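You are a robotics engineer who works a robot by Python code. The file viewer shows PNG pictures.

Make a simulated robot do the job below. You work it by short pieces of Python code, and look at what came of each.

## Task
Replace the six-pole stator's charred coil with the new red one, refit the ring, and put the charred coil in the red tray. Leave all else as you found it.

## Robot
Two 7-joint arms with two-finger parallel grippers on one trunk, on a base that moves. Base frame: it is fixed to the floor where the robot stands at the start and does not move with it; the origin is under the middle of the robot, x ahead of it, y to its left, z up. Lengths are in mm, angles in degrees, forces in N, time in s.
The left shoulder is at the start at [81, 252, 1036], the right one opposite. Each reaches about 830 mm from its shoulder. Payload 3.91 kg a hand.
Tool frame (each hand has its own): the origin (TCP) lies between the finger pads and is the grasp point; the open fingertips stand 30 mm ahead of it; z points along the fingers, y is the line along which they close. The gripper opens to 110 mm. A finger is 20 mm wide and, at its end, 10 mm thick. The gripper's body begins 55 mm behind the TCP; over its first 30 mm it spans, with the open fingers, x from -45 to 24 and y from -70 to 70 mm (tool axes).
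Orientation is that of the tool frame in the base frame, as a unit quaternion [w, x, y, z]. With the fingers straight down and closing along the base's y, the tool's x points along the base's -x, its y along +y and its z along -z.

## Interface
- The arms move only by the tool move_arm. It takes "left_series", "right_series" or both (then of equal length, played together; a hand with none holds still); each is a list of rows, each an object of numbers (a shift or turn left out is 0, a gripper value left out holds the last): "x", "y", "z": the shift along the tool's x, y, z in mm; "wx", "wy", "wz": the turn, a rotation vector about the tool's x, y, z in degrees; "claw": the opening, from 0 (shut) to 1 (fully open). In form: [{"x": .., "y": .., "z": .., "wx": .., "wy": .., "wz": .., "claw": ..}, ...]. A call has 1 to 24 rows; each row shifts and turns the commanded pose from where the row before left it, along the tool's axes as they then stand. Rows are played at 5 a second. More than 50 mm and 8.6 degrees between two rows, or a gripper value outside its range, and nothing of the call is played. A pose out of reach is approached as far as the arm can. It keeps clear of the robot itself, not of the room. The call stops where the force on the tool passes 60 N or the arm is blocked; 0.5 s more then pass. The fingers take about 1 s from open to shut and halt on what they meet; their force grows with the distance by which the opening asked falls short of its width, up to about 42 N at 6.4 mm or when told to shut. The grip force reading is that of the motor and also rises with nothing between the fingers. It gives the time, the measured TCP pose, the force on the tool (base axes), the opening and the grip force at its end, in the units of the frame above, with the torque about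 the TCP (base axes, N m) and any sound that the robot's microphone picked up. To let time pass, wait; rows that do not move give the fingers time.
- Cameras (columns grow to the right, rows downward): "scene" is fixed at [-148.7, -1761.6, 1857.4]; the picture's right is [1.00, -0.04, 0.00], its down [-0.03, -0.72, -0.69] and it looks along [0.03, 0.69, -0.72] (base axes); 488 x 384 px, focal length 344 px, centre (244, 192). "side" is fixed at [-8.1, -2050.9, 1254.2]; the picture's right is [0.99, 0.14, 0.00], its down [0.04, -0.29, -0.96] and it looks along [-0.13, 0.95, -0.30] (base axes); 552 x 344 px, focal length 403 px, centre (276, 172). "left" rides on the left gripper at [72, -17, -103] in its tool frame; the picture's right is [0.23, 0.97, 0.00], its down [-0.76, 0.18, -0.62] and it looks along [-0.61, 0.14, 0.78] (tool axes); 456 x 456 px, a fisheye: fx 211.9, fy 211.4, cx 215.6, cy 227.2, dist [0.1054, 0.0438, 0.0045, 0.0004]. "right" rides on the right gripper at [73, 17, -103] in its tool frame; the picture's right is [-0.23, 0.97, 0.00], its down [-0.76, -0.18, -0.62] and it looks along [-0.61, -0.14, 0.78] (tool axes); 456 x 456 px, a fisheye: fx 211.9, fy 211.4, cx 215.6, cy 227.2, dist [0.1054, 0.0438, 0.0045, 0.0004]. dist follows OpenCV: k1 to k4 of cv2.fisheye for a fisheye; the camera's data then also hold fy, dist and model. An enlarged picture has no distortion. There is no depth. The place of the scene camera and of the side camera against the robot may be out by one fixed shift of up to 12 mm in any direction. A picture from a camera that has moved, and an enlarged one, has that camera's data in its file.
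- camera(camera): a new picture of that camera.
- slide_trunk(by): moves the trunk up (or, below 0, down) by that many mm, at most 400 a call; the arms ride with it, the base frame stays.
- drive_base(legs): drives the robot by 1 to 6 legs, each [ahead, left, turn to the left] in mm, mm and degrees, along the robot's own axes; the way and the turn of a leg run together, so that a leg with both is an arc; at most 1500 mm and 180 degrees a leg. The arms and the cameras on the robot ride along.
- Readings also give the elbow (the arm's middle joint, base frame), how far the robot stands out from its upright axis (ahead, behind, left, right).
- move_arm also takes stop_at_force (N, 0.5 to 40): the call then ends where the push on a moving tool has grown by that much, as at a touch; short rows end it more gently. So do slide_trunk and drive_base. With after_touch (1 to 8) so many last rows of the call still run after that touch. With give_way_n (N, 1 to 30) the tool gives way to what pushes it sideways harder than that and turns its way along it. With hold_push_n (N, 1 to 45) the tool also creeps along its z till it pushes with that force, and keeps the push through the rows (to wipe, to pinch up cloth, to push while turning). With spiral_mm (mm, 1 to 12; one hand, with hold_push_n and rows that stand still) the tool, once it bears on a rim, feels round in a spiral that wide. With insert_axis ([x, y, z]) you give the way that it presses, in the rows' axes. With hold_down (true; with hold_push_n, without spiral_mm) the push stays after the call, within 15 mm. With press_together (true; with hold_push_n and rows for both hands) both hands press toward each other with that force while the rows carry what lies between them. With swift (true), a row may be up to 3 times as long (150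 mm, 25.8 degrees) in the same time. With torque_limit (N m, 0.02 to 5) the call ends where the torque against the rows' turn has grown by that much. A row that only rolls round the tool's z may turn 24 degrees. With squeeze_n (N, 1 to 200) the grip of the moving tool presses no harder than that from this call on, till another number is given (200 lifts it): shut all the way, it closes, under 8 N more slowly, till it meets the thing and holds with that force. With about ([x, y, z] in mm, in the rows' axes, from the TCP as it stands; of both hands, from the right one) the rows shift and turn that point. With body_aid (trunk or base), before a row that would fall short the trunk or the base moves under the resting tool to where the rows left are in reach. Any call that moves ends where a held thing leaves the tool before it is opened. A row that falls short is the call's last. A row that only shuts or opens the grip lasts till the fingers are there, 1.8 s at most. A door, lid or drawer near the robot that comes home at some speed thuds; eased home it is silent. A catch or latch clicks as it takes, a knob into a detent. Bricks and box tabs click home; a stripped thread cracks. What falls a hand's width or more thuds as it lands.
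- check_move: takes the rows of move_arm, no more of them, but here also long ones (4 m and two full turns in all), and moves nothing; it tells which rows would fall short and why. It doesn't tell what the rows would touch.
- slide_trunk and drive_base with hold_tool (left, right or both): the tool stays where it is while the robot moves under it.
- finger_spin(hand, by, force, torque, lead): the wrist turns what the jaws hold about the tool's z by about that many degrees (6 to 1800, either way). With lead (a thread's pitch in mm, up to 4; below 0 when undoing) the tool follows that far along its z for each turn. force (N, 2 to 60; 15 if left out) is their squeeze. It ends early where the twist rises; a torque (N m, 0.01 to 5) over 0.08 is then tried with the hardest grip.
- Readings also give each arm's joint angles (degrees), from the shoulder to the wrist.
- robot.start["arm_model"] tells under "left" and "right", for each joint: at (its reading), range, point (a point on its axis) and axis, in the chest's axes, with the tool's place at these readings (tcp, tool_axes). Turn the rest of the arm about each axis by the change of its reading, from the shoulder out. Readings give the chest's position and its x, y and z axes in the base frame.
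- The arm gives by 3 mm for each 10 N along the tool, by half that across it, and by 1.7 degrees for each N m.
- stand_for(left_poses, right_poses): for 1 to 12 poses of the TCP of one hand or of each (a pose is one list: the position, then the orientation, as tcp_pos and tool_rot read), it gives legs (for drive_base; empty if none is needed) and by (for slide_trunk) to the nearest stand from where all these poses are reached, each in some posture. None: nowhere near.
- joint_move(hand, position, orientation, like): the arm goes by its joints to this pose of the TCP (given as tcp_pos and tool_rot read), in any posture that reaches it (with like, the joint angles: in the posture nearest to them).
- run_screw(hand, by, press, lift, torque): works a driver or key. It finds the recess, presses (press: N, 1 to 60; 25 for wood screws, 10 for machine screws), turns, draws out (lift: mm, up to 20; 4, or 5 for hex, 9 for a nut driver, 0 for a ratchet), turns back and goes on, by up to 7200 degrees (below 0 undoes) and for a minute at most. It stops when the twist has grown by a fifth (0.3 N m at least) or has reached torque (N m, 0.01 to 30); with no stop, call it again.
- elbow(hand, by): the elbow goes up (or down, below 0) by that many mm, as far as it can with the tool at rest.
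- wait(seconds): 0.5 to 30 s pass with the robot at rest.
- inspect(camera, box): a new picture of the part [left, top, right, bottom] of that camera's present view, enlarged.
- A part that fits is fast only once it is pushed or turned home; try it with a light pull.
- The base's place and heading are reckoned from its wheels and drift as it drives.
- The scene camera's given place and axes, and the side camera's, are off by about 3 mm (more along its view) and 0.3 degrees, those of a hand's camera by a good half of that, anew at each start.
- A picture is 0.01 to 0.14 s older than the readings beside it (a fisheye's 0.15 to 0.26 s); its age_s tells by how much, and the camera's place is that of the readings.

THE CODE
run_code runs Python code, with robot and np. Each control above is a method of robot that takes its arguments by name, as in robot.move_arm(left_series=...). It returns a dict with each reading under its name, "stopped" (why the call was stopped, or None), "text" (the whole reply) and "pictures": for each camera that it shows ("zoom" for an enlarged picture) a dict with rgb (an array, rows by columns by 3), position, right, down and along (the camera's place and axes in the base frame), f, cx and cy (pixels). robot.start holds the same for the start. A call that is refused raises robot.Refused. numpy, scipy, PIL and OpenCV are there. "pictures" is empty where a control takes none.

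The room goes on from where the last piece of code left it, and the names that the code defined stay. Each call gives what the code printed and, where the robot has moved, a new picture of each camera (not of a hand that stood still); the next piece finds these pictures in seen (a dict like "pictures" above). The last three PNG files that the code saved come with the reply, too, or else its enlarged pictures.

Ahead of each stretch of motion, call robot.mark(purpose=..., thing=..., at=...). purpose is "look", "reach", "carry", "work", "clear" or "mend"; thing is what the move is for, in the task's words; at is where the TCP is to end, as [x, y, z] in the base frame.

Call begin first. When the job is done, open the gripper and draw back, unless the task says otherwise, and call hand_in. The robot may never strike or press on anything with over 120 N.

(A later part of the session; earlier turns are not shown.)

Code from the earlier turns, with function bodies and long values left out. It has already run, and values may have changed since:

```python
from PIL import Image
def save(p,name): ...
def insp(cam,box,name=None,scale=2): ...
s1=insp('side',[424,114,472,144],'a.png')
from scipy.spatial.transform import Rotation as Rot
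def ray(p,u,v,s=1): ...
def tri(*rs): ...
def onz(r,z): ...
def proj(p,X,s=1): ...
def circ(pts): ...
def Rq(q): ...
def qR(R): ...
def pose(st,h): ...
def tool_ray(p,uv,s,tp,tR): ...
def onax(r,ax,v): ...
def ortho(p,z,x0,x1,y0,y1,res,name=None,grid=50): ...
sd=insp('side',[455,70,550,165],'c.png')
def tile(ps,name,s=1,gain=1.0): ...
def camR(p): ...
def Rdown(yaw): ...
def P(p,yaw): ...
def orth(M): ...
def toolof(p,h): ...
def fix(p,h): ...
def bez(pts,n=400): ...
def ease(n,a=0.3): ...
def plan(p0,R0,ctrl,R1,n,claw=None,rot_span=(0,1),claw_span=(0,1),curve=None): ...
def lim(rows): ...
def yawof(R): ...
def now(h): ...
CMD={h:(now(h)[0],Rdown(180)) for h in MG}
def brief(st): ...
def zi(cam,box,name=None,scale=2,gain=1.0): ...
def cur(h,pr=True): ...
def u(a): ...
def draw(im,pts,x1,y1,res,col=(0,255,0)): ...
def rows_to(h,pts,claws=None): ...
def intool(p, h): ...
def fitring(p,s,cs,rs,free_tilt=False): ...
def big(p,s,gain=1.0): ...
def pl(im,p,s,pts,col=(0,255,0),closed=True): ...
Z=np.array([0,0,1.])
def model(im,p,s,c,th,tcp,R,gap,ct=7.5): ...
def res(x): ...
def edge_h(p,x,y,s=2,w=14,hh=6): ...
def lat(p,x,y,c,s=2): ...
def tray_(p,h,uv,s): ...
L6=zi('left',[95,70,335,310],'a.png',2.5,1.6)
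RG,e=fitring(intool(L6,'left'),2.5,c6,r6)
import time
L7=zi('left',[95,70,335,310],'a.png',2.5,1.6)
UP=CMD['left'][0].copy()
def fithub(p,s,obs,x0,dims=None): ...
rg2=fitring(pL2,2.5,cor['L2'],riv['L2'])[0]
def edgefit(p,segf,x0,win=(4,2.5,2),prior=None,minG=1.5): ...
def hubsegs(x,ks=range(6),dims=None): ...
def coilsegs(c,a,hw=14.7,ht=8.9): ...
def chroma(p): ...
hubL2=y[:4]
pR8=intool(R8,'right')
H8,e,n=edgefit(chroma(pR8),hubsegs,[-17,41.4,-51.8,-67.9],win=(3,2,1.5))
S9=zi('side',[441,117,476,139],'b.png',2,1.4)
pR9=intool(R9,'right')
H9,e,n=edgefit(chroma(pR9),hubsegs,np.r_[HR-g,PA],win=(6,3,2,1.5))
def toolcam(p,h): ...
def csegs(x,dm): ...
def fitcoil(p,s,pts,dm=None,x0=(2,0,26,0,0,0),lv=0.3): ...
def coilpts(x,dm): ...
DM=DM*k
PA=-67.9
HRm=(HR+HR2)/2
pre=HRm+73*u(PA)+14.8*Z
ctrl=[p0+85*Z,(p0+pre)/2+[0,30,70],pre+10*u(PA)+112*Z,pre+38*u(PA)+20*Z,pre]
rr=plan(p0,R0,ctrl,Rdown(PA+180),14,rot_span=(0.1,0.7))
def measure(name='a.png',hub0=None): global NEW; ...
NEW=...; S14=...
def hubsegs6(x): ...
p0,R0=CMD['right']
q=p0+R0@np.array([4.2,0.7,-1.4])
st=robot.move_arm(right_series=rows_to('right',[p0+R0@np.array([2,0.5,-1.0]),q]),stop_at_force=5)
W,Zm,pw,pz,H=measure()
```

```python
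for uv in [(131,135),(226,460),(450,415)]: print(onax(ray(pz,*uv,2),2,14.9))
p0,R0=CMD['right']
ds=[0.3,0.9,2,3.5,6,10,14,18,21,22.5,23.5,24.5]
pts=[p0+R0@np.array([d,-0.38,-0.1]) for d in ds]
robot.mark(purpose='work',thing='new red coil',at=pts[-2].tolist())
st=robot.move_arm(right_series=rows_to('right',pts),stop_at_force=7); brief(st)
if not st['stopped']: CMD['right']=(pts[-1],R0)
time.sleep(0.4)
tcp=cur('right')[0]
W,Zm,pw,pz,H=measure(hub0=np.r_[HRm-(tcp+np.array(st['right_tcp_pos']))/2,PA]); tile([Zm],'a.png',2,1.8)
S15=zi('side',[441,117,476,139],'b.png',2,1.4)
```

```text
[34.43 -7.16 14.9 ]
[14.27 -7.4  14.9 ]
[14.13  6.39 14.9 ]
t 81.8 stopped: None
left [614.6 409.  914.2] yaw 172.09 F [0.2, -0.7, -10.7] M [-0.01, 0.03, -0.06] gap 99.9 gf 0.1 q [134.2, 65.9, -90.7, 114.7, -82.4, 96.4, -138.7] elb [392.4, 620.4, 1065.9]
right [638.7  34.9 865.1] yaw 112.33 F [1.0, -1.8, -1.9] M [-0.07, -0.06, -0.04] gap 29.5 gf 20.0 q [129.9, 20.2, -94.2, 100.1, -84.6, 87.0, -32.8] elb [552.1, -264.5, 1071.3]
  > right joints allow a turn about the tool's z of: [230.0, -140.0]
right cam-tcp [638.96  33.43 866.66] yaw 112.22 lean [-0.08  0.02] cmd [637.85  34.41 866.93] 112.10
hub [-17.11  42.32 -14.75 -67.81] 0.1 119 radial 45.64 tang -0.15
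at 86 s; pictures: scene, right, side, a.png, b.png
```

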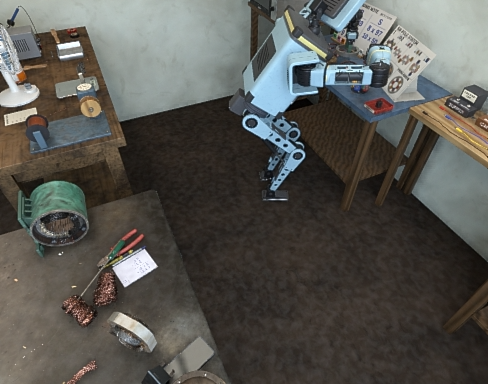

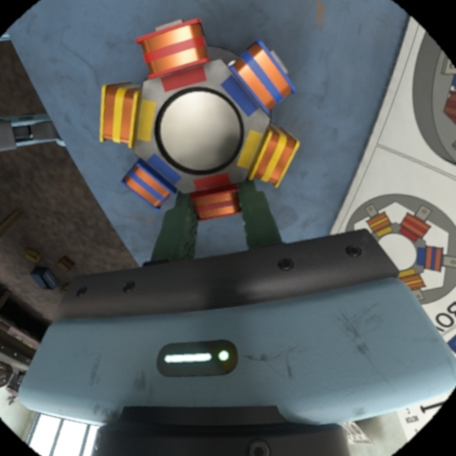

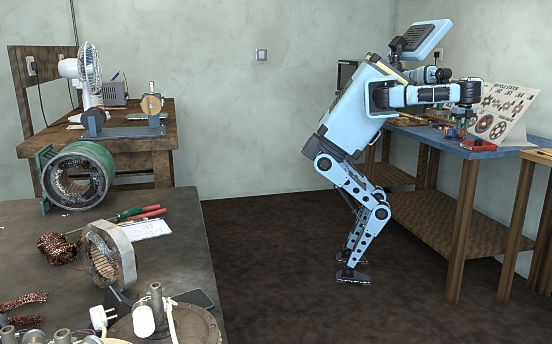

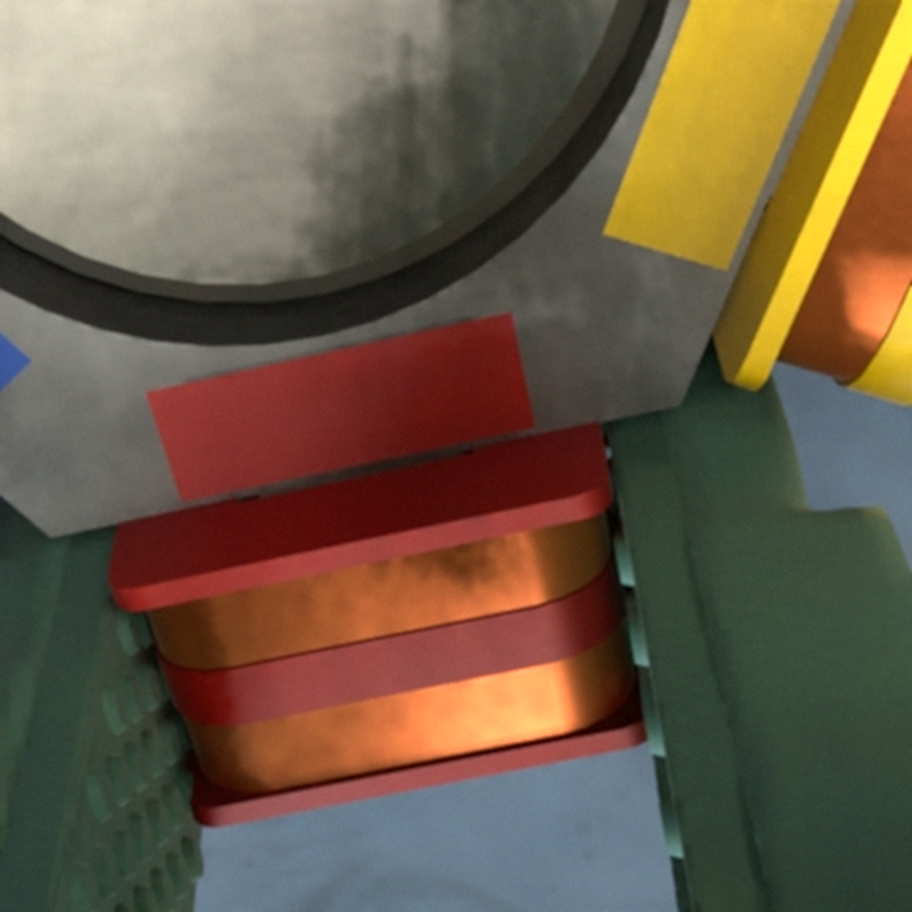

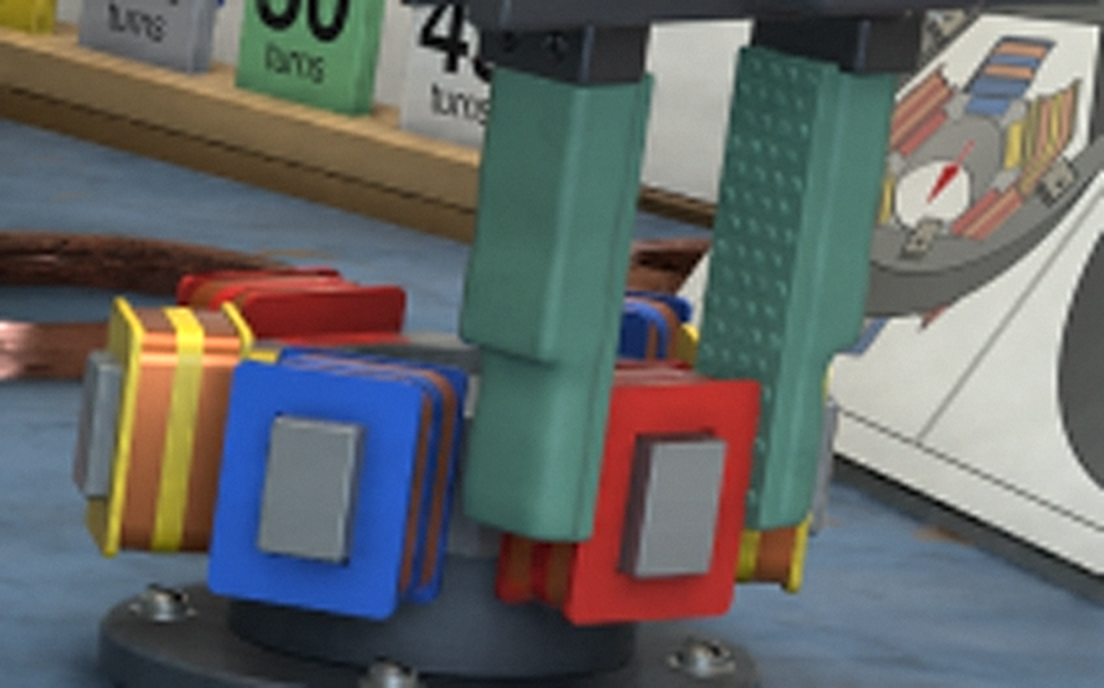

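```python
p0,R0=CMD['right']
robot.mark(purpose='clear',thing='new red coil',at=[600,-150,985])
st=robot.move_arm(right_series=[{'claw':35/110}]); brief(st)
tr=np.array([600,-150,985.])
a=p0+1.2*u(PA)+30*Z
curve=np.vstack([bez([p0,p0+1.2*u(PA)+3*Z,a],60)[:-1],bez([a,a+70*Z,tr])])
rr=plan(p0,R0,None,R0,12,curve=curve)
CMD['left']=(np.array([614.6,409.6,916.2]),CMD['left'][1])
tl=UP+[0,0,0]
zero=dict(x=0.,y=0.,z=0.,wx=0.,wy=0.,wz=0.)
rl=[zero]*5+plan(*CMD['left'],[(617,250,922),UP+[0,10,30],tl],CMD['left'][1],15)
rr=rr+[zero]*(len(rl)-len(rr))
print(lim(rl),lim(rr))
if st['right_finger_gap']>33:
    robot.mark(purpose='carry',thing='ring',at=tl.tolist())
    st=robot.move_arm(left_series=rl,right_series=rr); brief(st)
    if not st['stopped']: CMD['left']=(tl,CMD['left'][1]);CMD['right']=(tr,R0)
    time.sleep(0.5)
    S16=zi('side',[435,110,483,140],'b.png',2,1.4); cur('left')
    L16=zi('left',[95,70,335,310],'a.png',2.5,1.6)
```

```text
t 87.6 stopped: None
left [614.5 409.2 914.2] yaw 172.09 F [0.3, 0.0, -11.0] M [-0.03, 0.01, 0.0] gap 99.9 gf 0.1 q [134.2, 65.9, -90.7, 114.7, -82.4, 96.4, -138.7] elb [392.4, 620.4, 1065.9]
right [638.1  33.7 866.8] yaw 112.27 F [0.8, -0.1, -0.2] M [-0.02, -0.02, -0.05] gap 35.4 gf 0.3 q [130.0, 20.0, -94.2, 100.0, -84.5, 87.1, -32.7] elb [554.0, -260.4, 1069.4]
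  > right joints allow a turn about the tool's z of: [230.0, -140.0]
(np.float64(32.3127667464425), np.float64(0.0)) (np.float64(30.076810503110202), np.float64(0.0))
t 92.3 stopped: None
left [621.2  72.8 899. ] yaw 171.98 F [0.9, -1.0, -9.6] M [0.01, 0.0, -0.02] gap 99.9 gf 0.0 q [132.2, 13.3, -91.1, 97.2, -81.6, 90.0, -104.1] elb [560.4, 377.5, 1081.1]
right [ 598.7 -150.2  984.1] yaw 112.33 F [-0.4, 0.0, -0.5] M [0.02, 0.02, -0.03] gap 35.4 gf 0.1 q [140.9, 50.9, -85.9, 115.4, -72.5, 100.8, -45.7] elb [454.0, -413.1, 1108.1]
  > left joints allow a turn about the tool's z of: [60.0, -300.0]
  > right joints allow a turn about the tool's z of: [220.0, -130.0]
left cam-tcp [620.44  73.74 899.6 ] yaw 171.96 lean [0.07 0.07] cmd [621.25  75.65 901.  ] 171.90
at 96 s; pictures: scene, right, left, side, b.png, a.png
```

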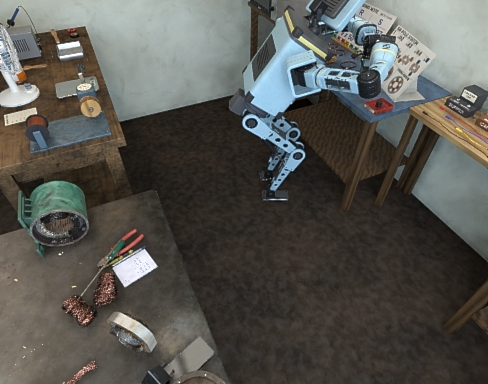

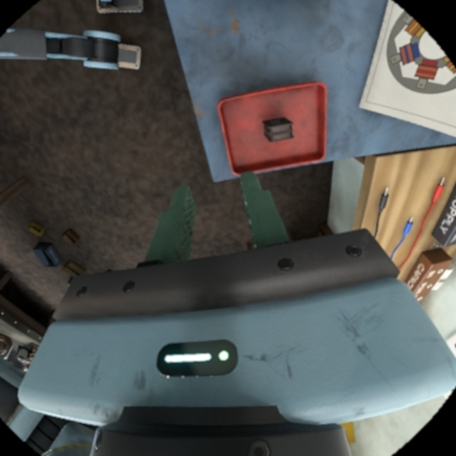

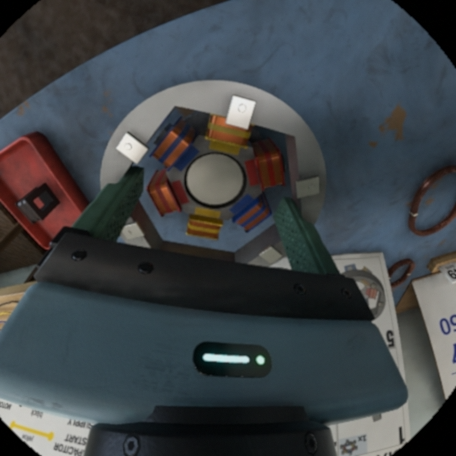

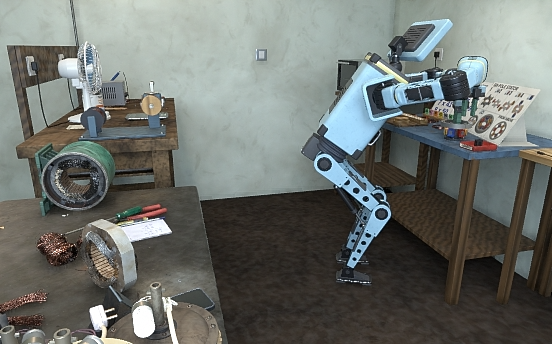

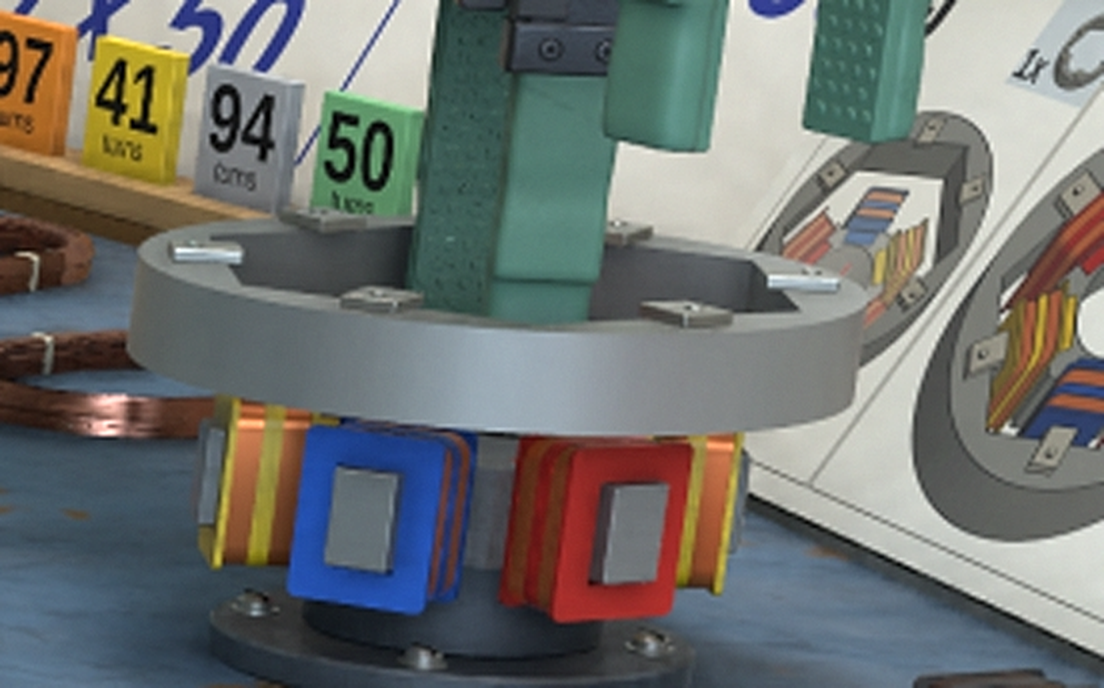

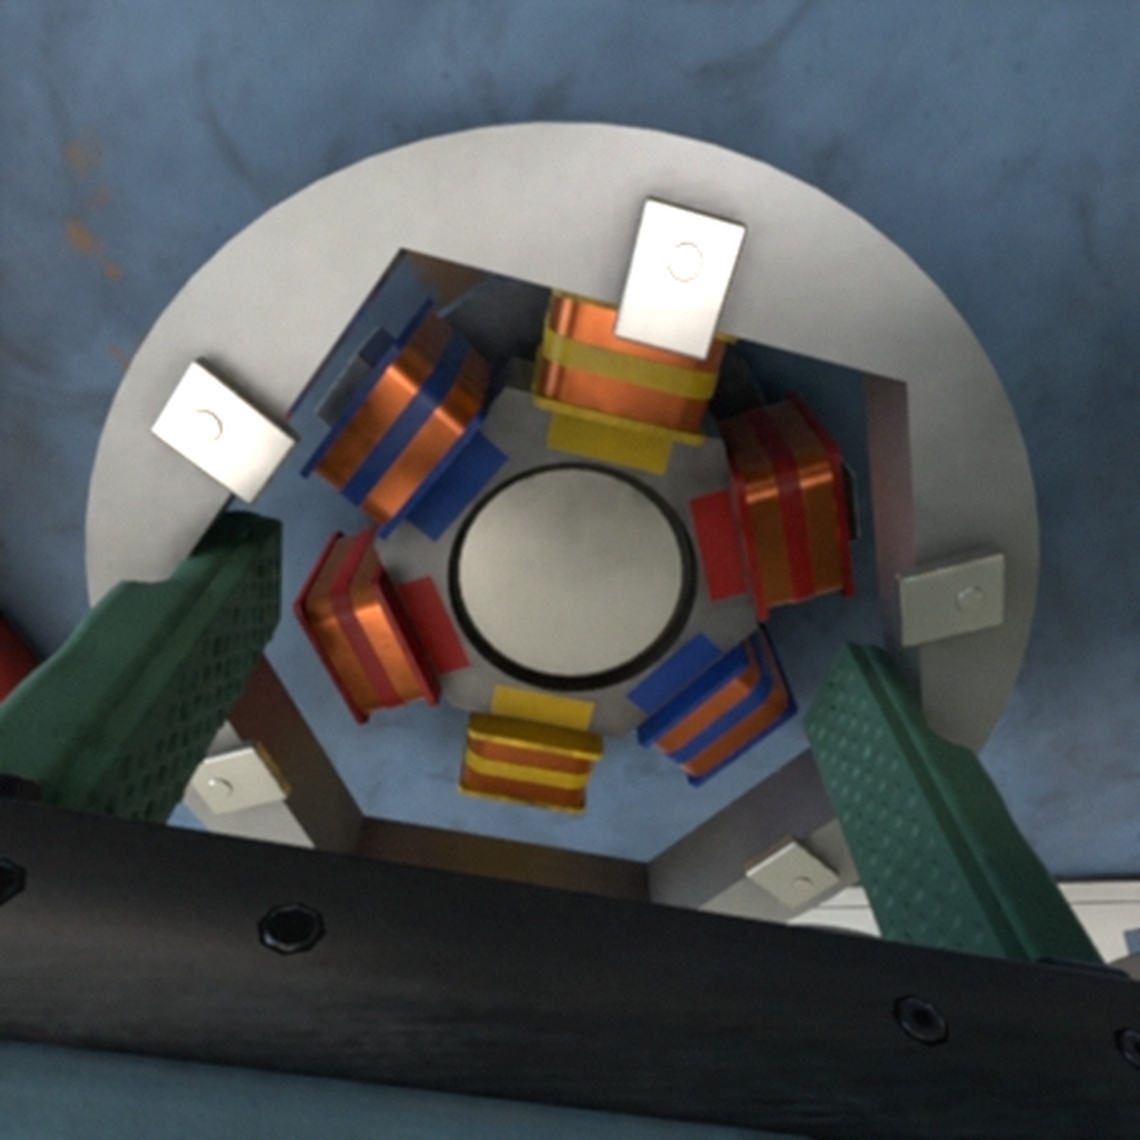

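```python
def hubL(p,x0):
    q=intool(p,'left'); return edgefit(chroma(q),hubsegs,x0,win=(5,3,2,1.5))
print('L2',hubL2,'ring',rg2)
H6=hubL(L6,[0,0,-10.3,-68.1]); print('L6',H6,RG)
print('L7',hubL(L7,[0,0,-47.5,-68.1]))
H16=hubL(L16,[-1,2,-47.5,-68.1]); print('L16',H16)
def ringsegs(x):
    T=Rot.from_rotvec(np.radians([x[4],x[5],0])).as_matrix(); out=[]
    for a,sg in ((171.9,1),(171.9,-1),(111.9,1),(231.9,-1)):
        A_,B_=u(a+x[3]),u(a+x[3]+90); out.append((56.15*A_+sg*9*B_,56.15*A_+sg*31*B_))
    for a in range(92,252,6): out.append((74*u(a),74*u(a+6)))
    return [(x[:3]+T@a,x[:3]+T@b) for a,b in out]
for p in (L6,L7,L16): print(edgefit(intool(p,'left'),ringsegs,[0,0,-10.4,0,0,0],win=(3,2),prior=lambda x:x[4:]/0.01))
```

```text
L2 [ -2.04   0.92 -49.92 -68.13] ring [ -2.26   0.93 -50.12 -98.17  -0.     0.  ]
L6 (array([  0.05,  -0.08, -10.43, -68.11]), 0.09872510486828068, 93) [ -0.14  -0.02 -10.45 -98.11  -0.     0.  ]
L7 (array([  0.17,  -0.58, -46.43, -68.13]), 0.09789455327768692, 84)
L16 (array([ -0.35,   1.25, -47.24, -68.06]), 0.0926242300089195, 83)
(array([ -0.07,  -0.08, -10.65,  -0.01,  -0.  ,  -0.  ]), 0.20569628981068355, 165)
(array([ -0.09,  -0.09, -10.65,  -0.01,  -0.  ,  -0.  ]), 0.20838833584758348, 165)
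(array([ -0.11,  -0.07, -10.82,  -0.03,  -0.  ,  -0.  ]), 0.2923393064000379, 165)
at 96 s; pictures: none, as the robot has not moved
```

```python
p0,R0=CMD['left']; d=np.array([-0.35,1.15,0])
pts=[p0+d*0.6-2.5*Z,p0+d-6.5*Z,p0+d-10.3*Z,p0+d-12.5*Z]
robot.mark(purpose='carry',thing='ring',at=(p0+d-40*Z).tolist())
st=robot.move_arm(left_series=rows_to('left',pts),stop_at_force=6); brief(st)
if not st['stopped']: CMD['left']=(pts[-1],R0)
time.sleep(0.5)
L17=zi('left',[95,70,335,310],'a.png',2.5,1.6)
H17=hubL(L17,[0,0,-34.5,-68.1]); print(H17)
```

```text
t 98.2 stopped: None
left [621.1  76.4 885.2] yaw 171.98 F [-0.5, 0.1, -10.2] M [-0.02, 0.03, 0.01] gap 99.9 gf 0.0 q [131.0, 13.7, -91.9, 97.9, -83.0, 89.0, -103.9] elb [560.6, 376.6, 1077.1]
right [ 598.6 -150.3  984.1] yaw 112.33 F [-1.0, 0.0, -0.2] M [-0.02, 0.04, 0.02] gap 35.4 gf 0.1 q [140.9, 50.9, -85.9, 115.4, -72.5, 100.8, -45.7] elb [454.0, -413.1, 1108.1]
  > left joints allow a turn about the tool's z of: [60.0, -300.0]
(array([ -0.35,  -0.69, -34.42, -68.04]), 0.09652675201146899, 87)
at 100 s; pictures: scene, left, side, a.png
```

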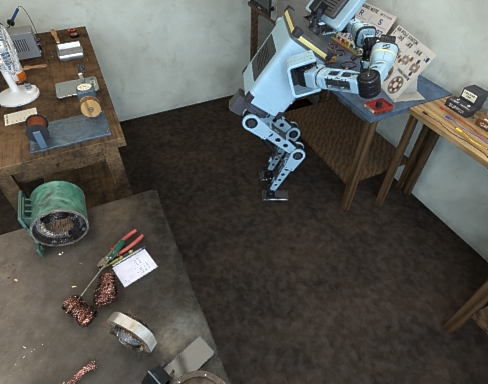

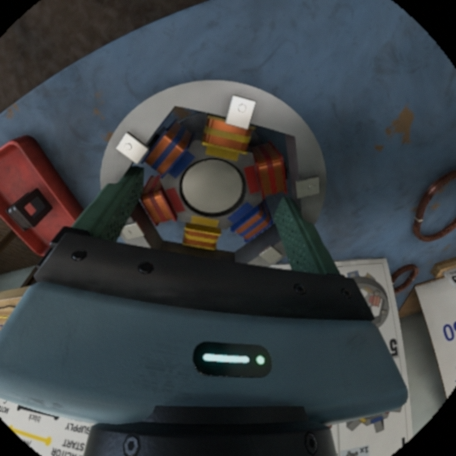

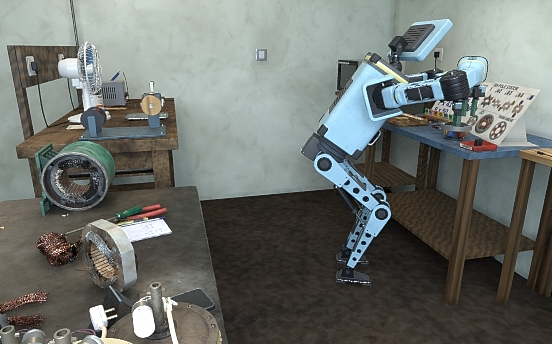

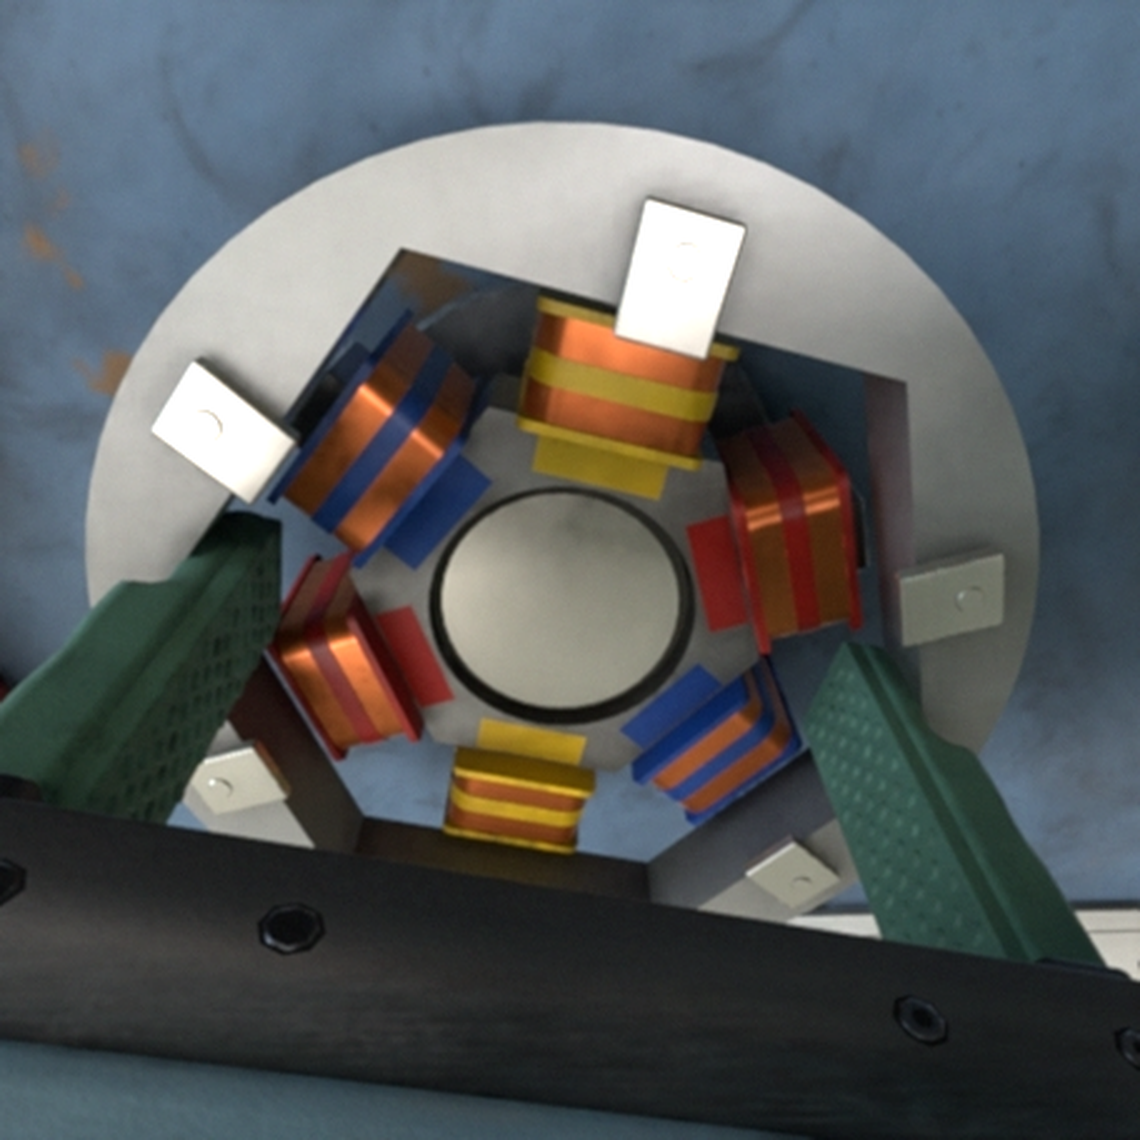

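```python
p0,R0=CMD['left']; d=np.array([-0.35,-0.5,0])
ds=[0.4,1.2,2.2,3.6,6,10,14,17.5,20.5,23,24.5,26,27.3]
pts=[p0+d-k*Z for k in ds]
robot.mark(purpose='work',thing='ring',at=pts[-1].tolist())
st=robot.move_arm(left_series=rows_to('left',pts),stop_at_force=14); brief(st)
if not st['stopped']: CMD['left']=(pts[-1],R0)
time.sleep(0.5)
tcp=cur('left')[0]
L18=zi('left',[95,70,335,310],'a.png',2.5,1.6)
S18=zi('side',[441,117,476,139],'b.png',2,1.4)
H18=hubL(L18,[0,0,851-st['left_tcp_pos'][2],-68.1]); print(H18)
print(edgefit(intool(L18,'left'),ringsegs,[0,0,-10.6,0,0,0],win=(3,2),prior=lambda x:x[4:]/0.01))
```

```text
t 104.0 stopped: None
left [620.6  75.6 863. ] yaw 171.98 F [0.3, 0.8, -2.3] M [-0.01, -0.02, 0.02] gap 99.9 gf 0.0 q [129.3, 13.6, -94.2, 98.2, -85.0, 86.5, -103.6] elb [558.9, 376.3, 1070.5]
right [ 597.5 -151.3  983.9] yaw 112.18 F [0.0, 0.5, -0.6] M [0.02, 0.02, -0.01] gap 35.4 gf 0.2 q [140.7, 50.9, -86.0, 115.5, -72.7, 100.6, -45.8] elb [454.0, -413.1, 1108.1]
  > left joints allow a turn about the tool's z of: [60.0, -280.0]
left cam-tcp [619.9   74.85 862.72] yaw 172.05 lean [0.17 0.07] cmd [620.55  76.3  861.2 ] 171.90
(array([  0.56,   0.02, -10.66, -68.11]), 0.0996526378045619, 92)
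(array([ -0.13,  -0.07, -10.85,  -0.03,  -0.  ,  -0.  ]), 0.1998953515388191, 165)
at 107 s; pictures: scene, left, side, a.png, b.png
```

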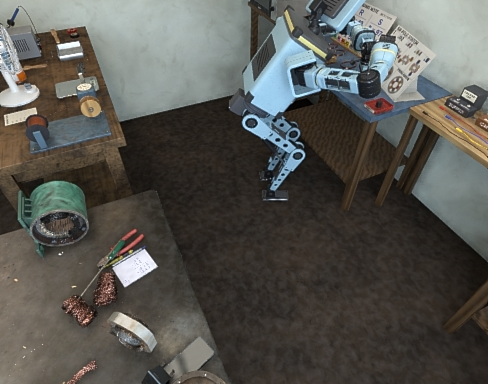

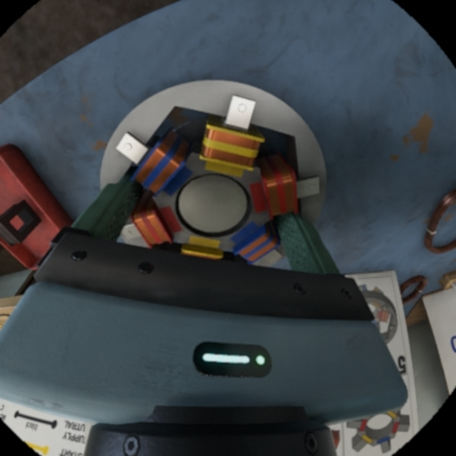

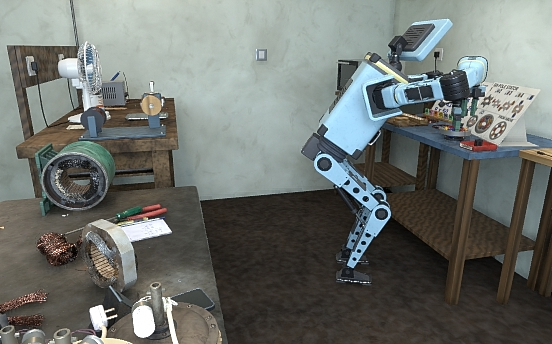

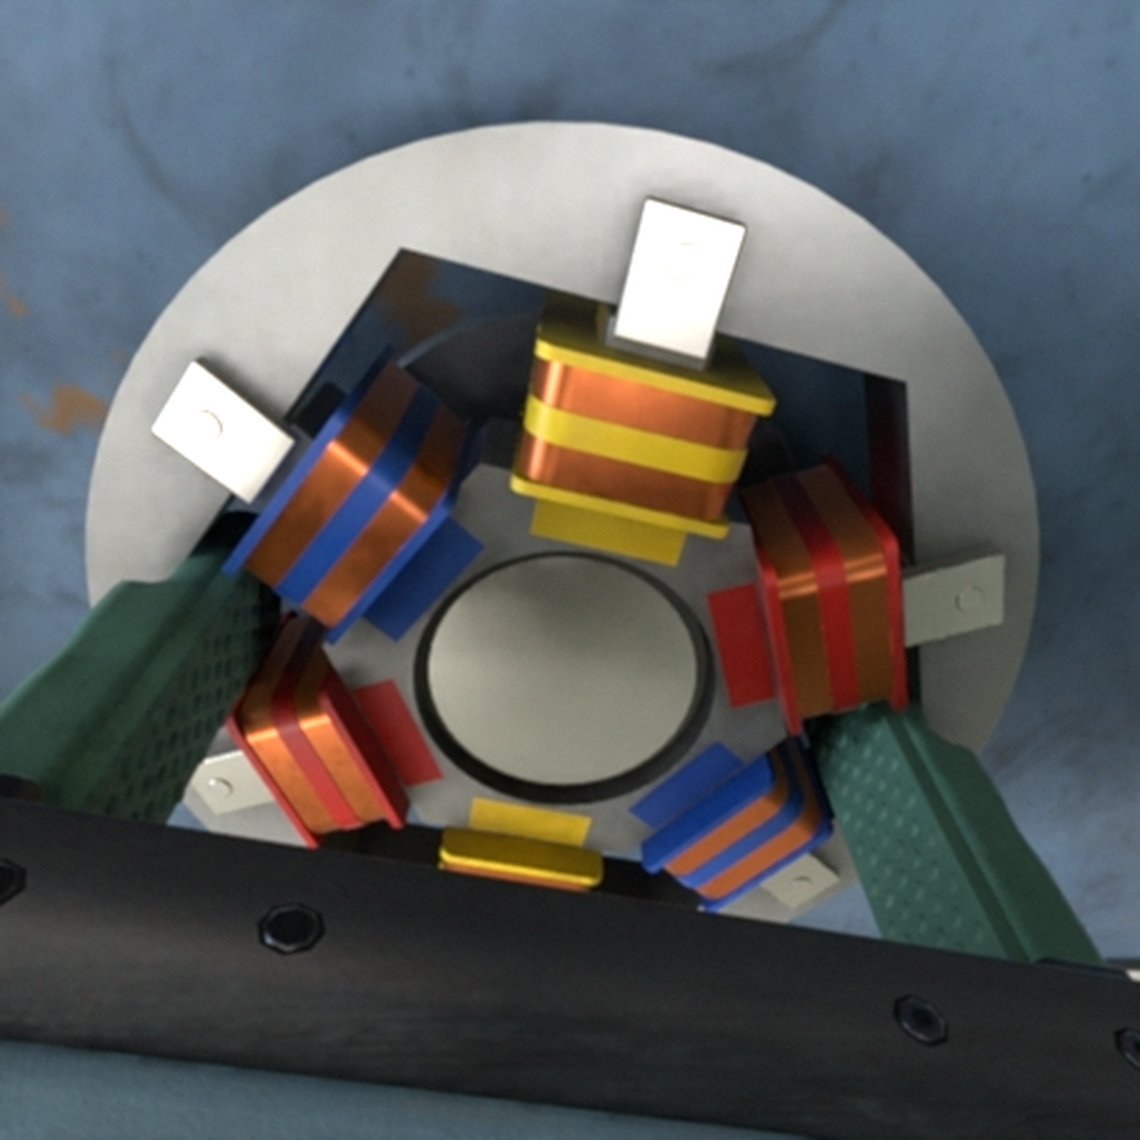

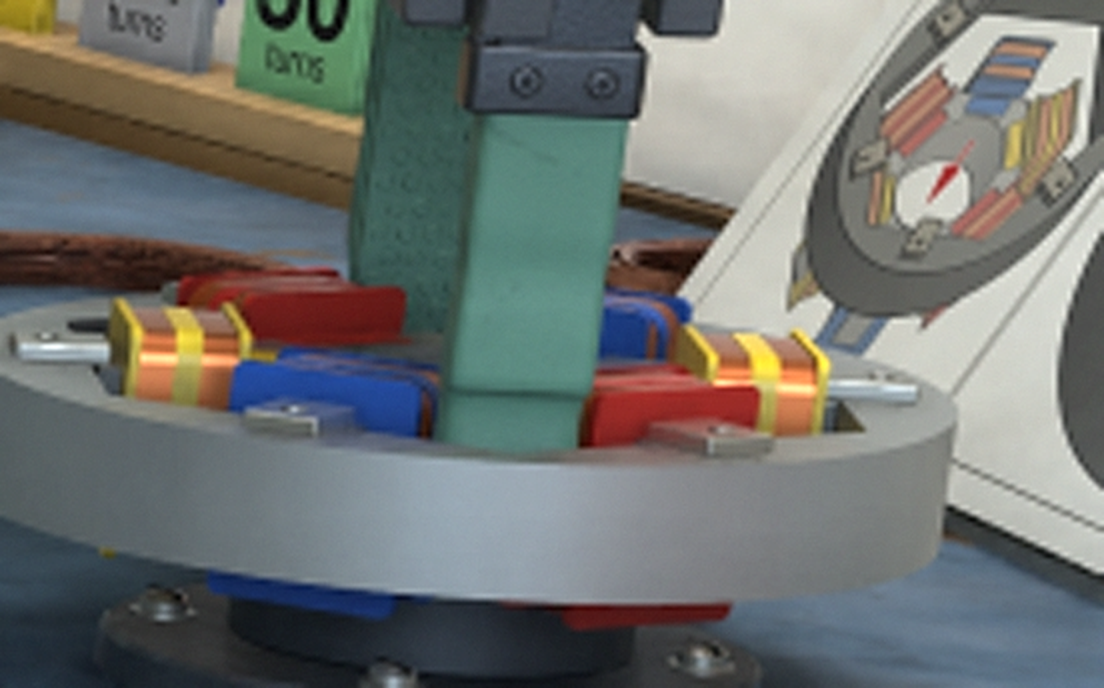

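```python
p0,R0=CMD['left']
q=p0+[0.45,0.05,-2.2]
robot.mark(purpose='work',thing='ring',at=q.tolist())
st=robot.move_arm(left_series=rows_to('left',[(p0+q)/2,q])); brief(st); CMD['left']=(q,R0)
robot.mark(purpose='clear',thing='ring',at=[560,230,1000])
st=robot.move_arm(left_series=[{'claw':93.5/110}],squeeze_n=8); brief(st)
time.sleep(0.3)
L19=zi('left',[95,70,335,310]); print(hubL(L19,[0,0,-9.5,-68.1]),edgefit(intool(L19,'left'),ringsegs,[0,0,-9.7,0,0,0],win=(4,3,2),prior=lambda x:x[4:]/0.01))
if st['left_finger_gap']<95:
    pts=[q+k*Z for k in (2,6,11,16,21,26,31,36)]
    st=robot.move_arm(left_series=rows_to('left',pts),stop_at_force=6); brief(st)
    if not st['stopped']:
        CMD['left']=(pts[-1],R0)
        if abs(st['left_force'][2])<2:
            tl=np.array([560,230,1000.])
            st=robot.move_arm(left_series=plan(*CMD['left'],[pts[-1]+75*Z,tl],R0,9)); brief(st); CMD['left']=(tl,R0)
S20=zi('side',[441,117,476,139],'b.png',2,1.4)
```

```text
t 109.2 stopped: None
left [620.6  75.6 863. ] yaw 171.98 F [-0.3, 1.0, 3.9] M [0.0, -0.05, -0.01] gap 99.9 gf 0.0 q [129.3, 13.6, -94.2, 98.2, -85.0, 86.5, -103.7] elb [562.1, 377.4, 1066.1]
right [ 597.3 -151.4  984.1] yaw 112.18 F [-0.7, 0.1, -0.1] M [-0.02, 0.01, -0.01] gap 35.4 gf 0.1 q [140.7, 50.9, -86.0, 115.5, -72.6, 100.6, -45.8] elb [454.0, -413.1, 1108.1]
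  > left joints allow a turn about the tool's z of: [60.0, -280.0]
t 110.3 stopped: None
left [621.   75.3 860.4] yaw 171.98 F [0.5, 0.1, -1.0] M [-0.02, -0.03, -0.01] gap 93.9 gf 0.1 q [129.1, 13.6, -94.3, 98.2, -85.1, 86.4, -103.7] elb [560.1, 376.6, 1067.1]
right [ 597.6 -151.5  984. ] yaw 112.18 F [0.9, 0.3, 0.0] M [0.0, 0.0, 0.01] gap 35.4 gf 0.0 q [140.7, 50.9, -86.0, 115.5, -72.6, 100.7, -45.8] elb [454.0, -413.1, 1108.1]
  > left joints allow a turn about the tool's z of: [60.0, -280.0]
(array([  0.34,  -0.03,  -8.37, -68.09]), 0.0988861451468308, 94) (array([-0.37, -0.15, -8.59, -0.03, -0.  , -0.  ]), 0.20578168238546546, 167)
t 112.3 stopped: None
left [619.7  75.7 894.7] yaw 171.98 F [0.4, -0.4, 0.9] M [-0.03, 0.03, -0.01] gap 93.9 gf 0.1 q [131.9, 13.6, -91.5, 97.6, -81.9, 89.5, -104.1] elb [559.6, 374.2, 1086.5]
right [ 597.5 -151.4  984. ] yaw 112.18 F [-0.3, 0.4, -0.1] M [0.04, 0.04, -0.01] gap 35.4 gf 0.1 q [140.7, 50.9, -86.0, 115.5, -72.6, 100.7, -45.8] elb [454.0, -413.1, 1108.1]
  > left joints allow a turn about the tool's z of: [60.0, -300.0]
t 114.4 stopped: None
left [ 559.6  230.2 1000.8] yaw 171.98 F [0.4, 0.0, -0.1] M [-0.03, -0.01, -0.01] gap 93.9 gf 0.0 q [142.0, 40.7, -82.1, 119.4, -67.9, 100.0, -106.3] elb [487.2, 521.7, 1125.9]
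right [ 597.6 -151.5  984.1] yaw 112.18 F [1.5, 0.8, 0.0] M [-0.02, -0.02, 0.01] gap 35.4 gf 0.1 q [140.8, 50.9, -86.0, 115.5, -72.6, 100.7, -45.8] elb [454.0, -413.1, 1108.1]
  > left joints allow a turn about the tool's z of: [70.0, -290.0]
at 114 s; pictures: scene, left, side, b.png
```

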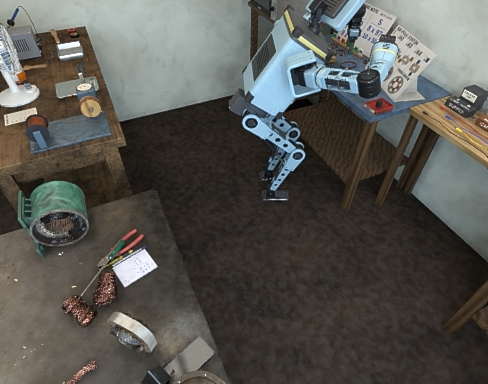

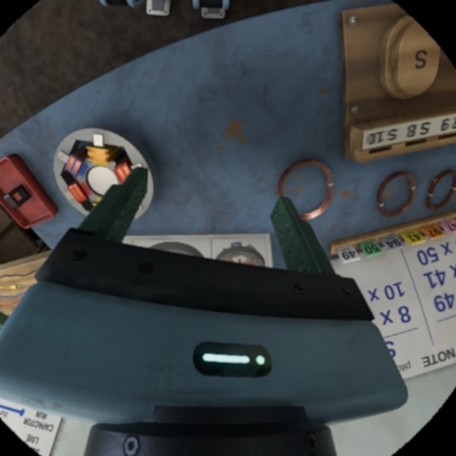

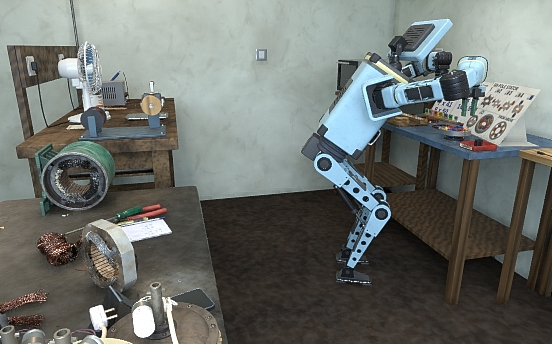

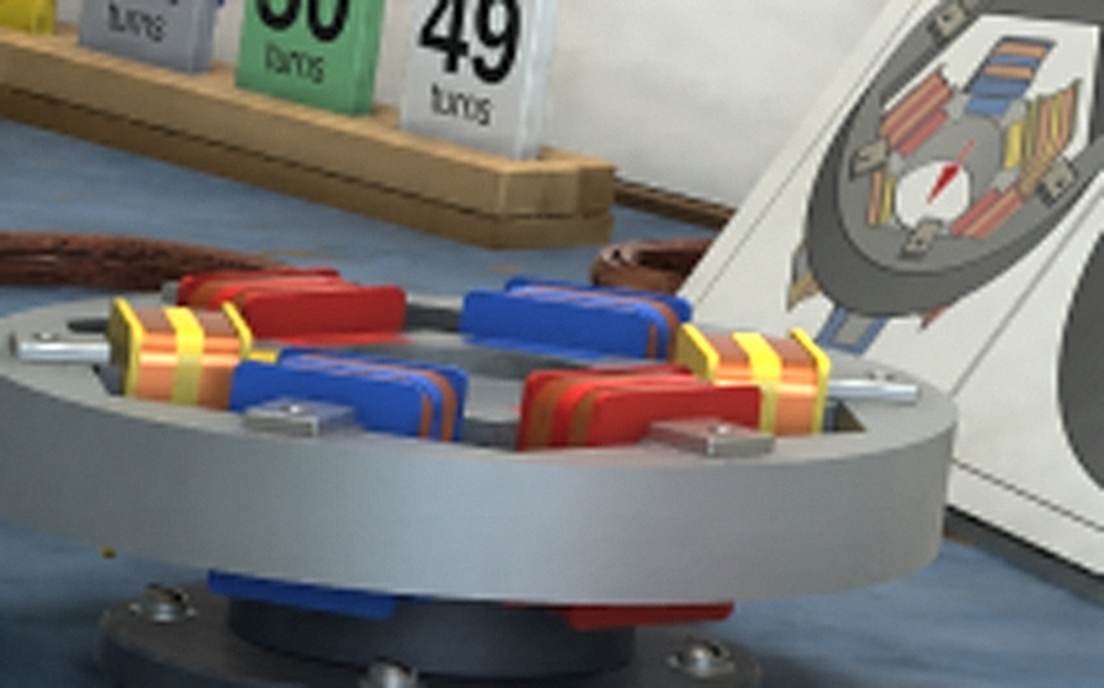

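```python
s_end=zi('side',[424,114,472,144]); tile([s1,s_end],'a.png',1.3,1.3)
zi('left',[0,115,160,245],'b.png',2,1.5)
sd2=zi('side',[455,70,550,165]); tile([sd,sd2],'c.png',1.3,1.2)
```

```text
at 114 s; pictures: a.png, b.png, c.png
```

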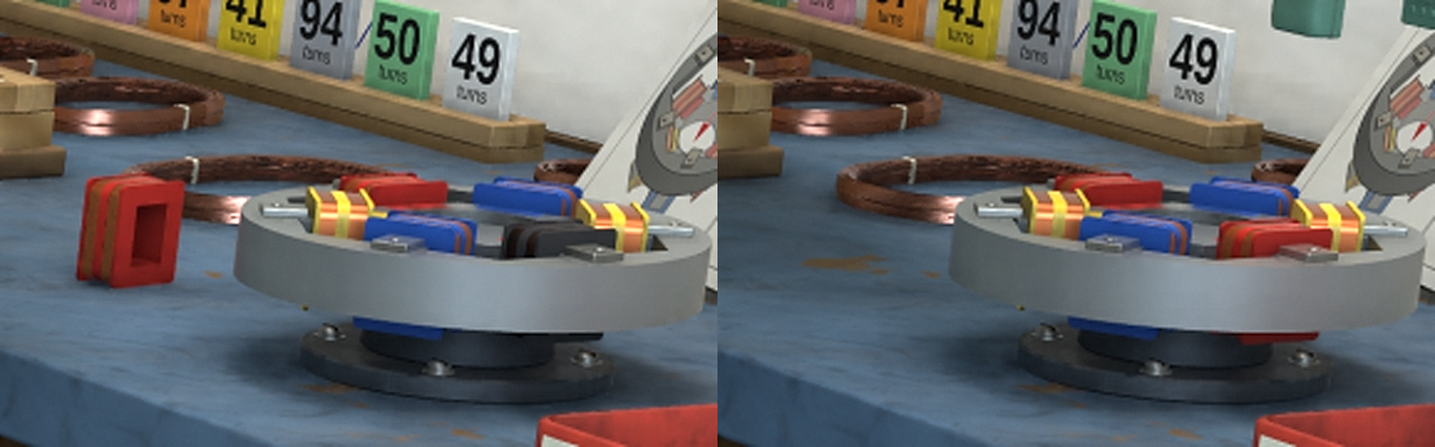

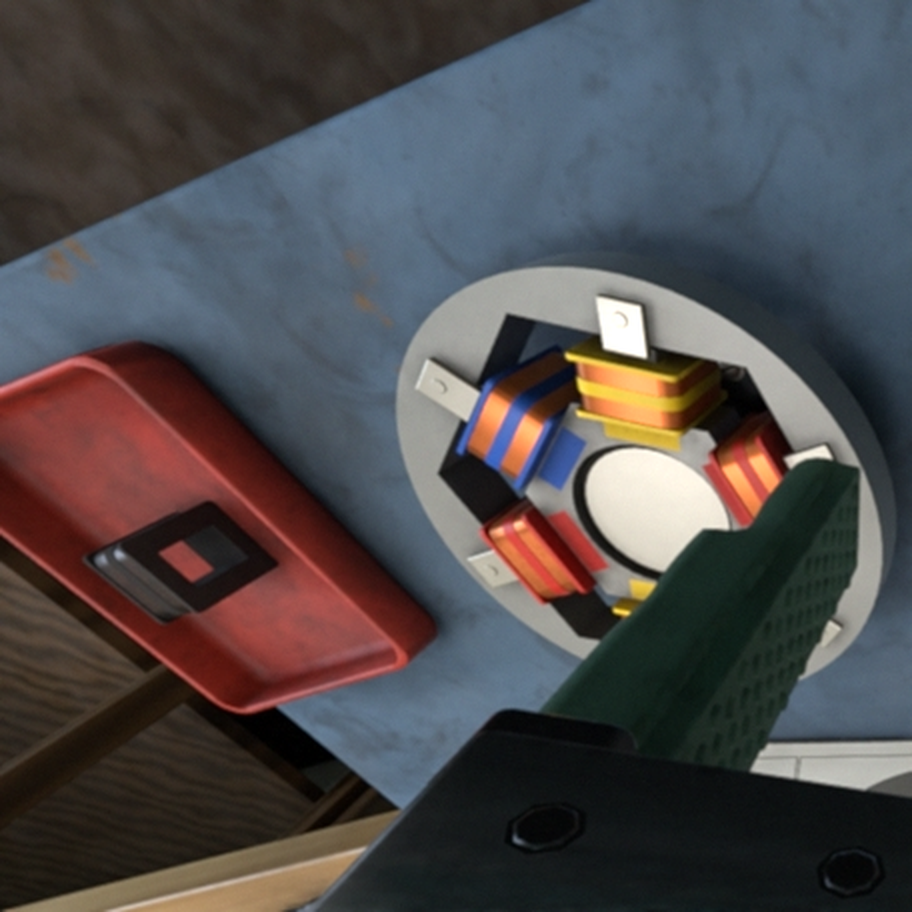

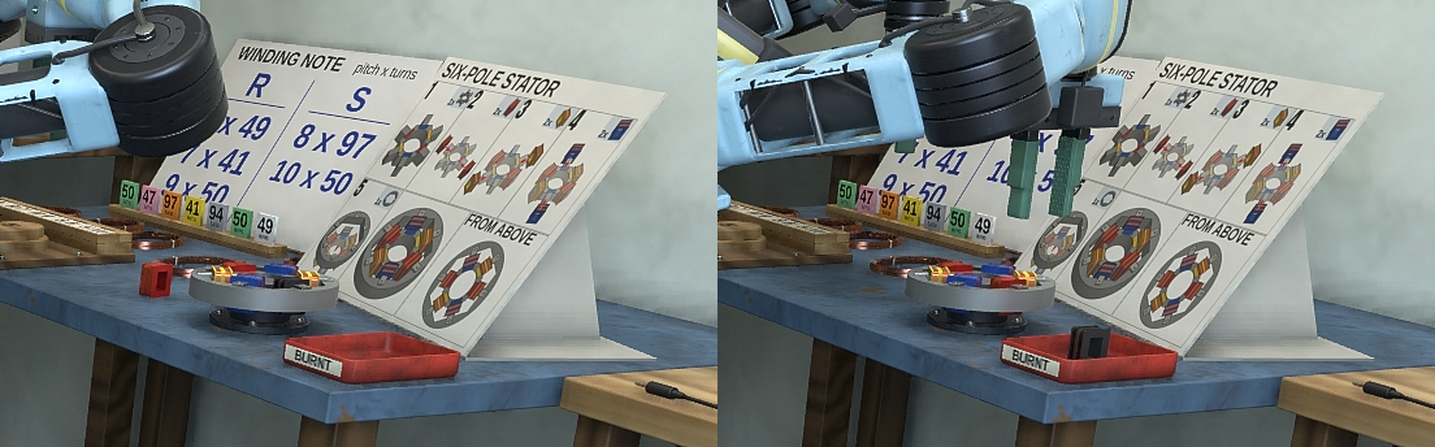

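Request:
hand_in()

```text
Handed in.
```

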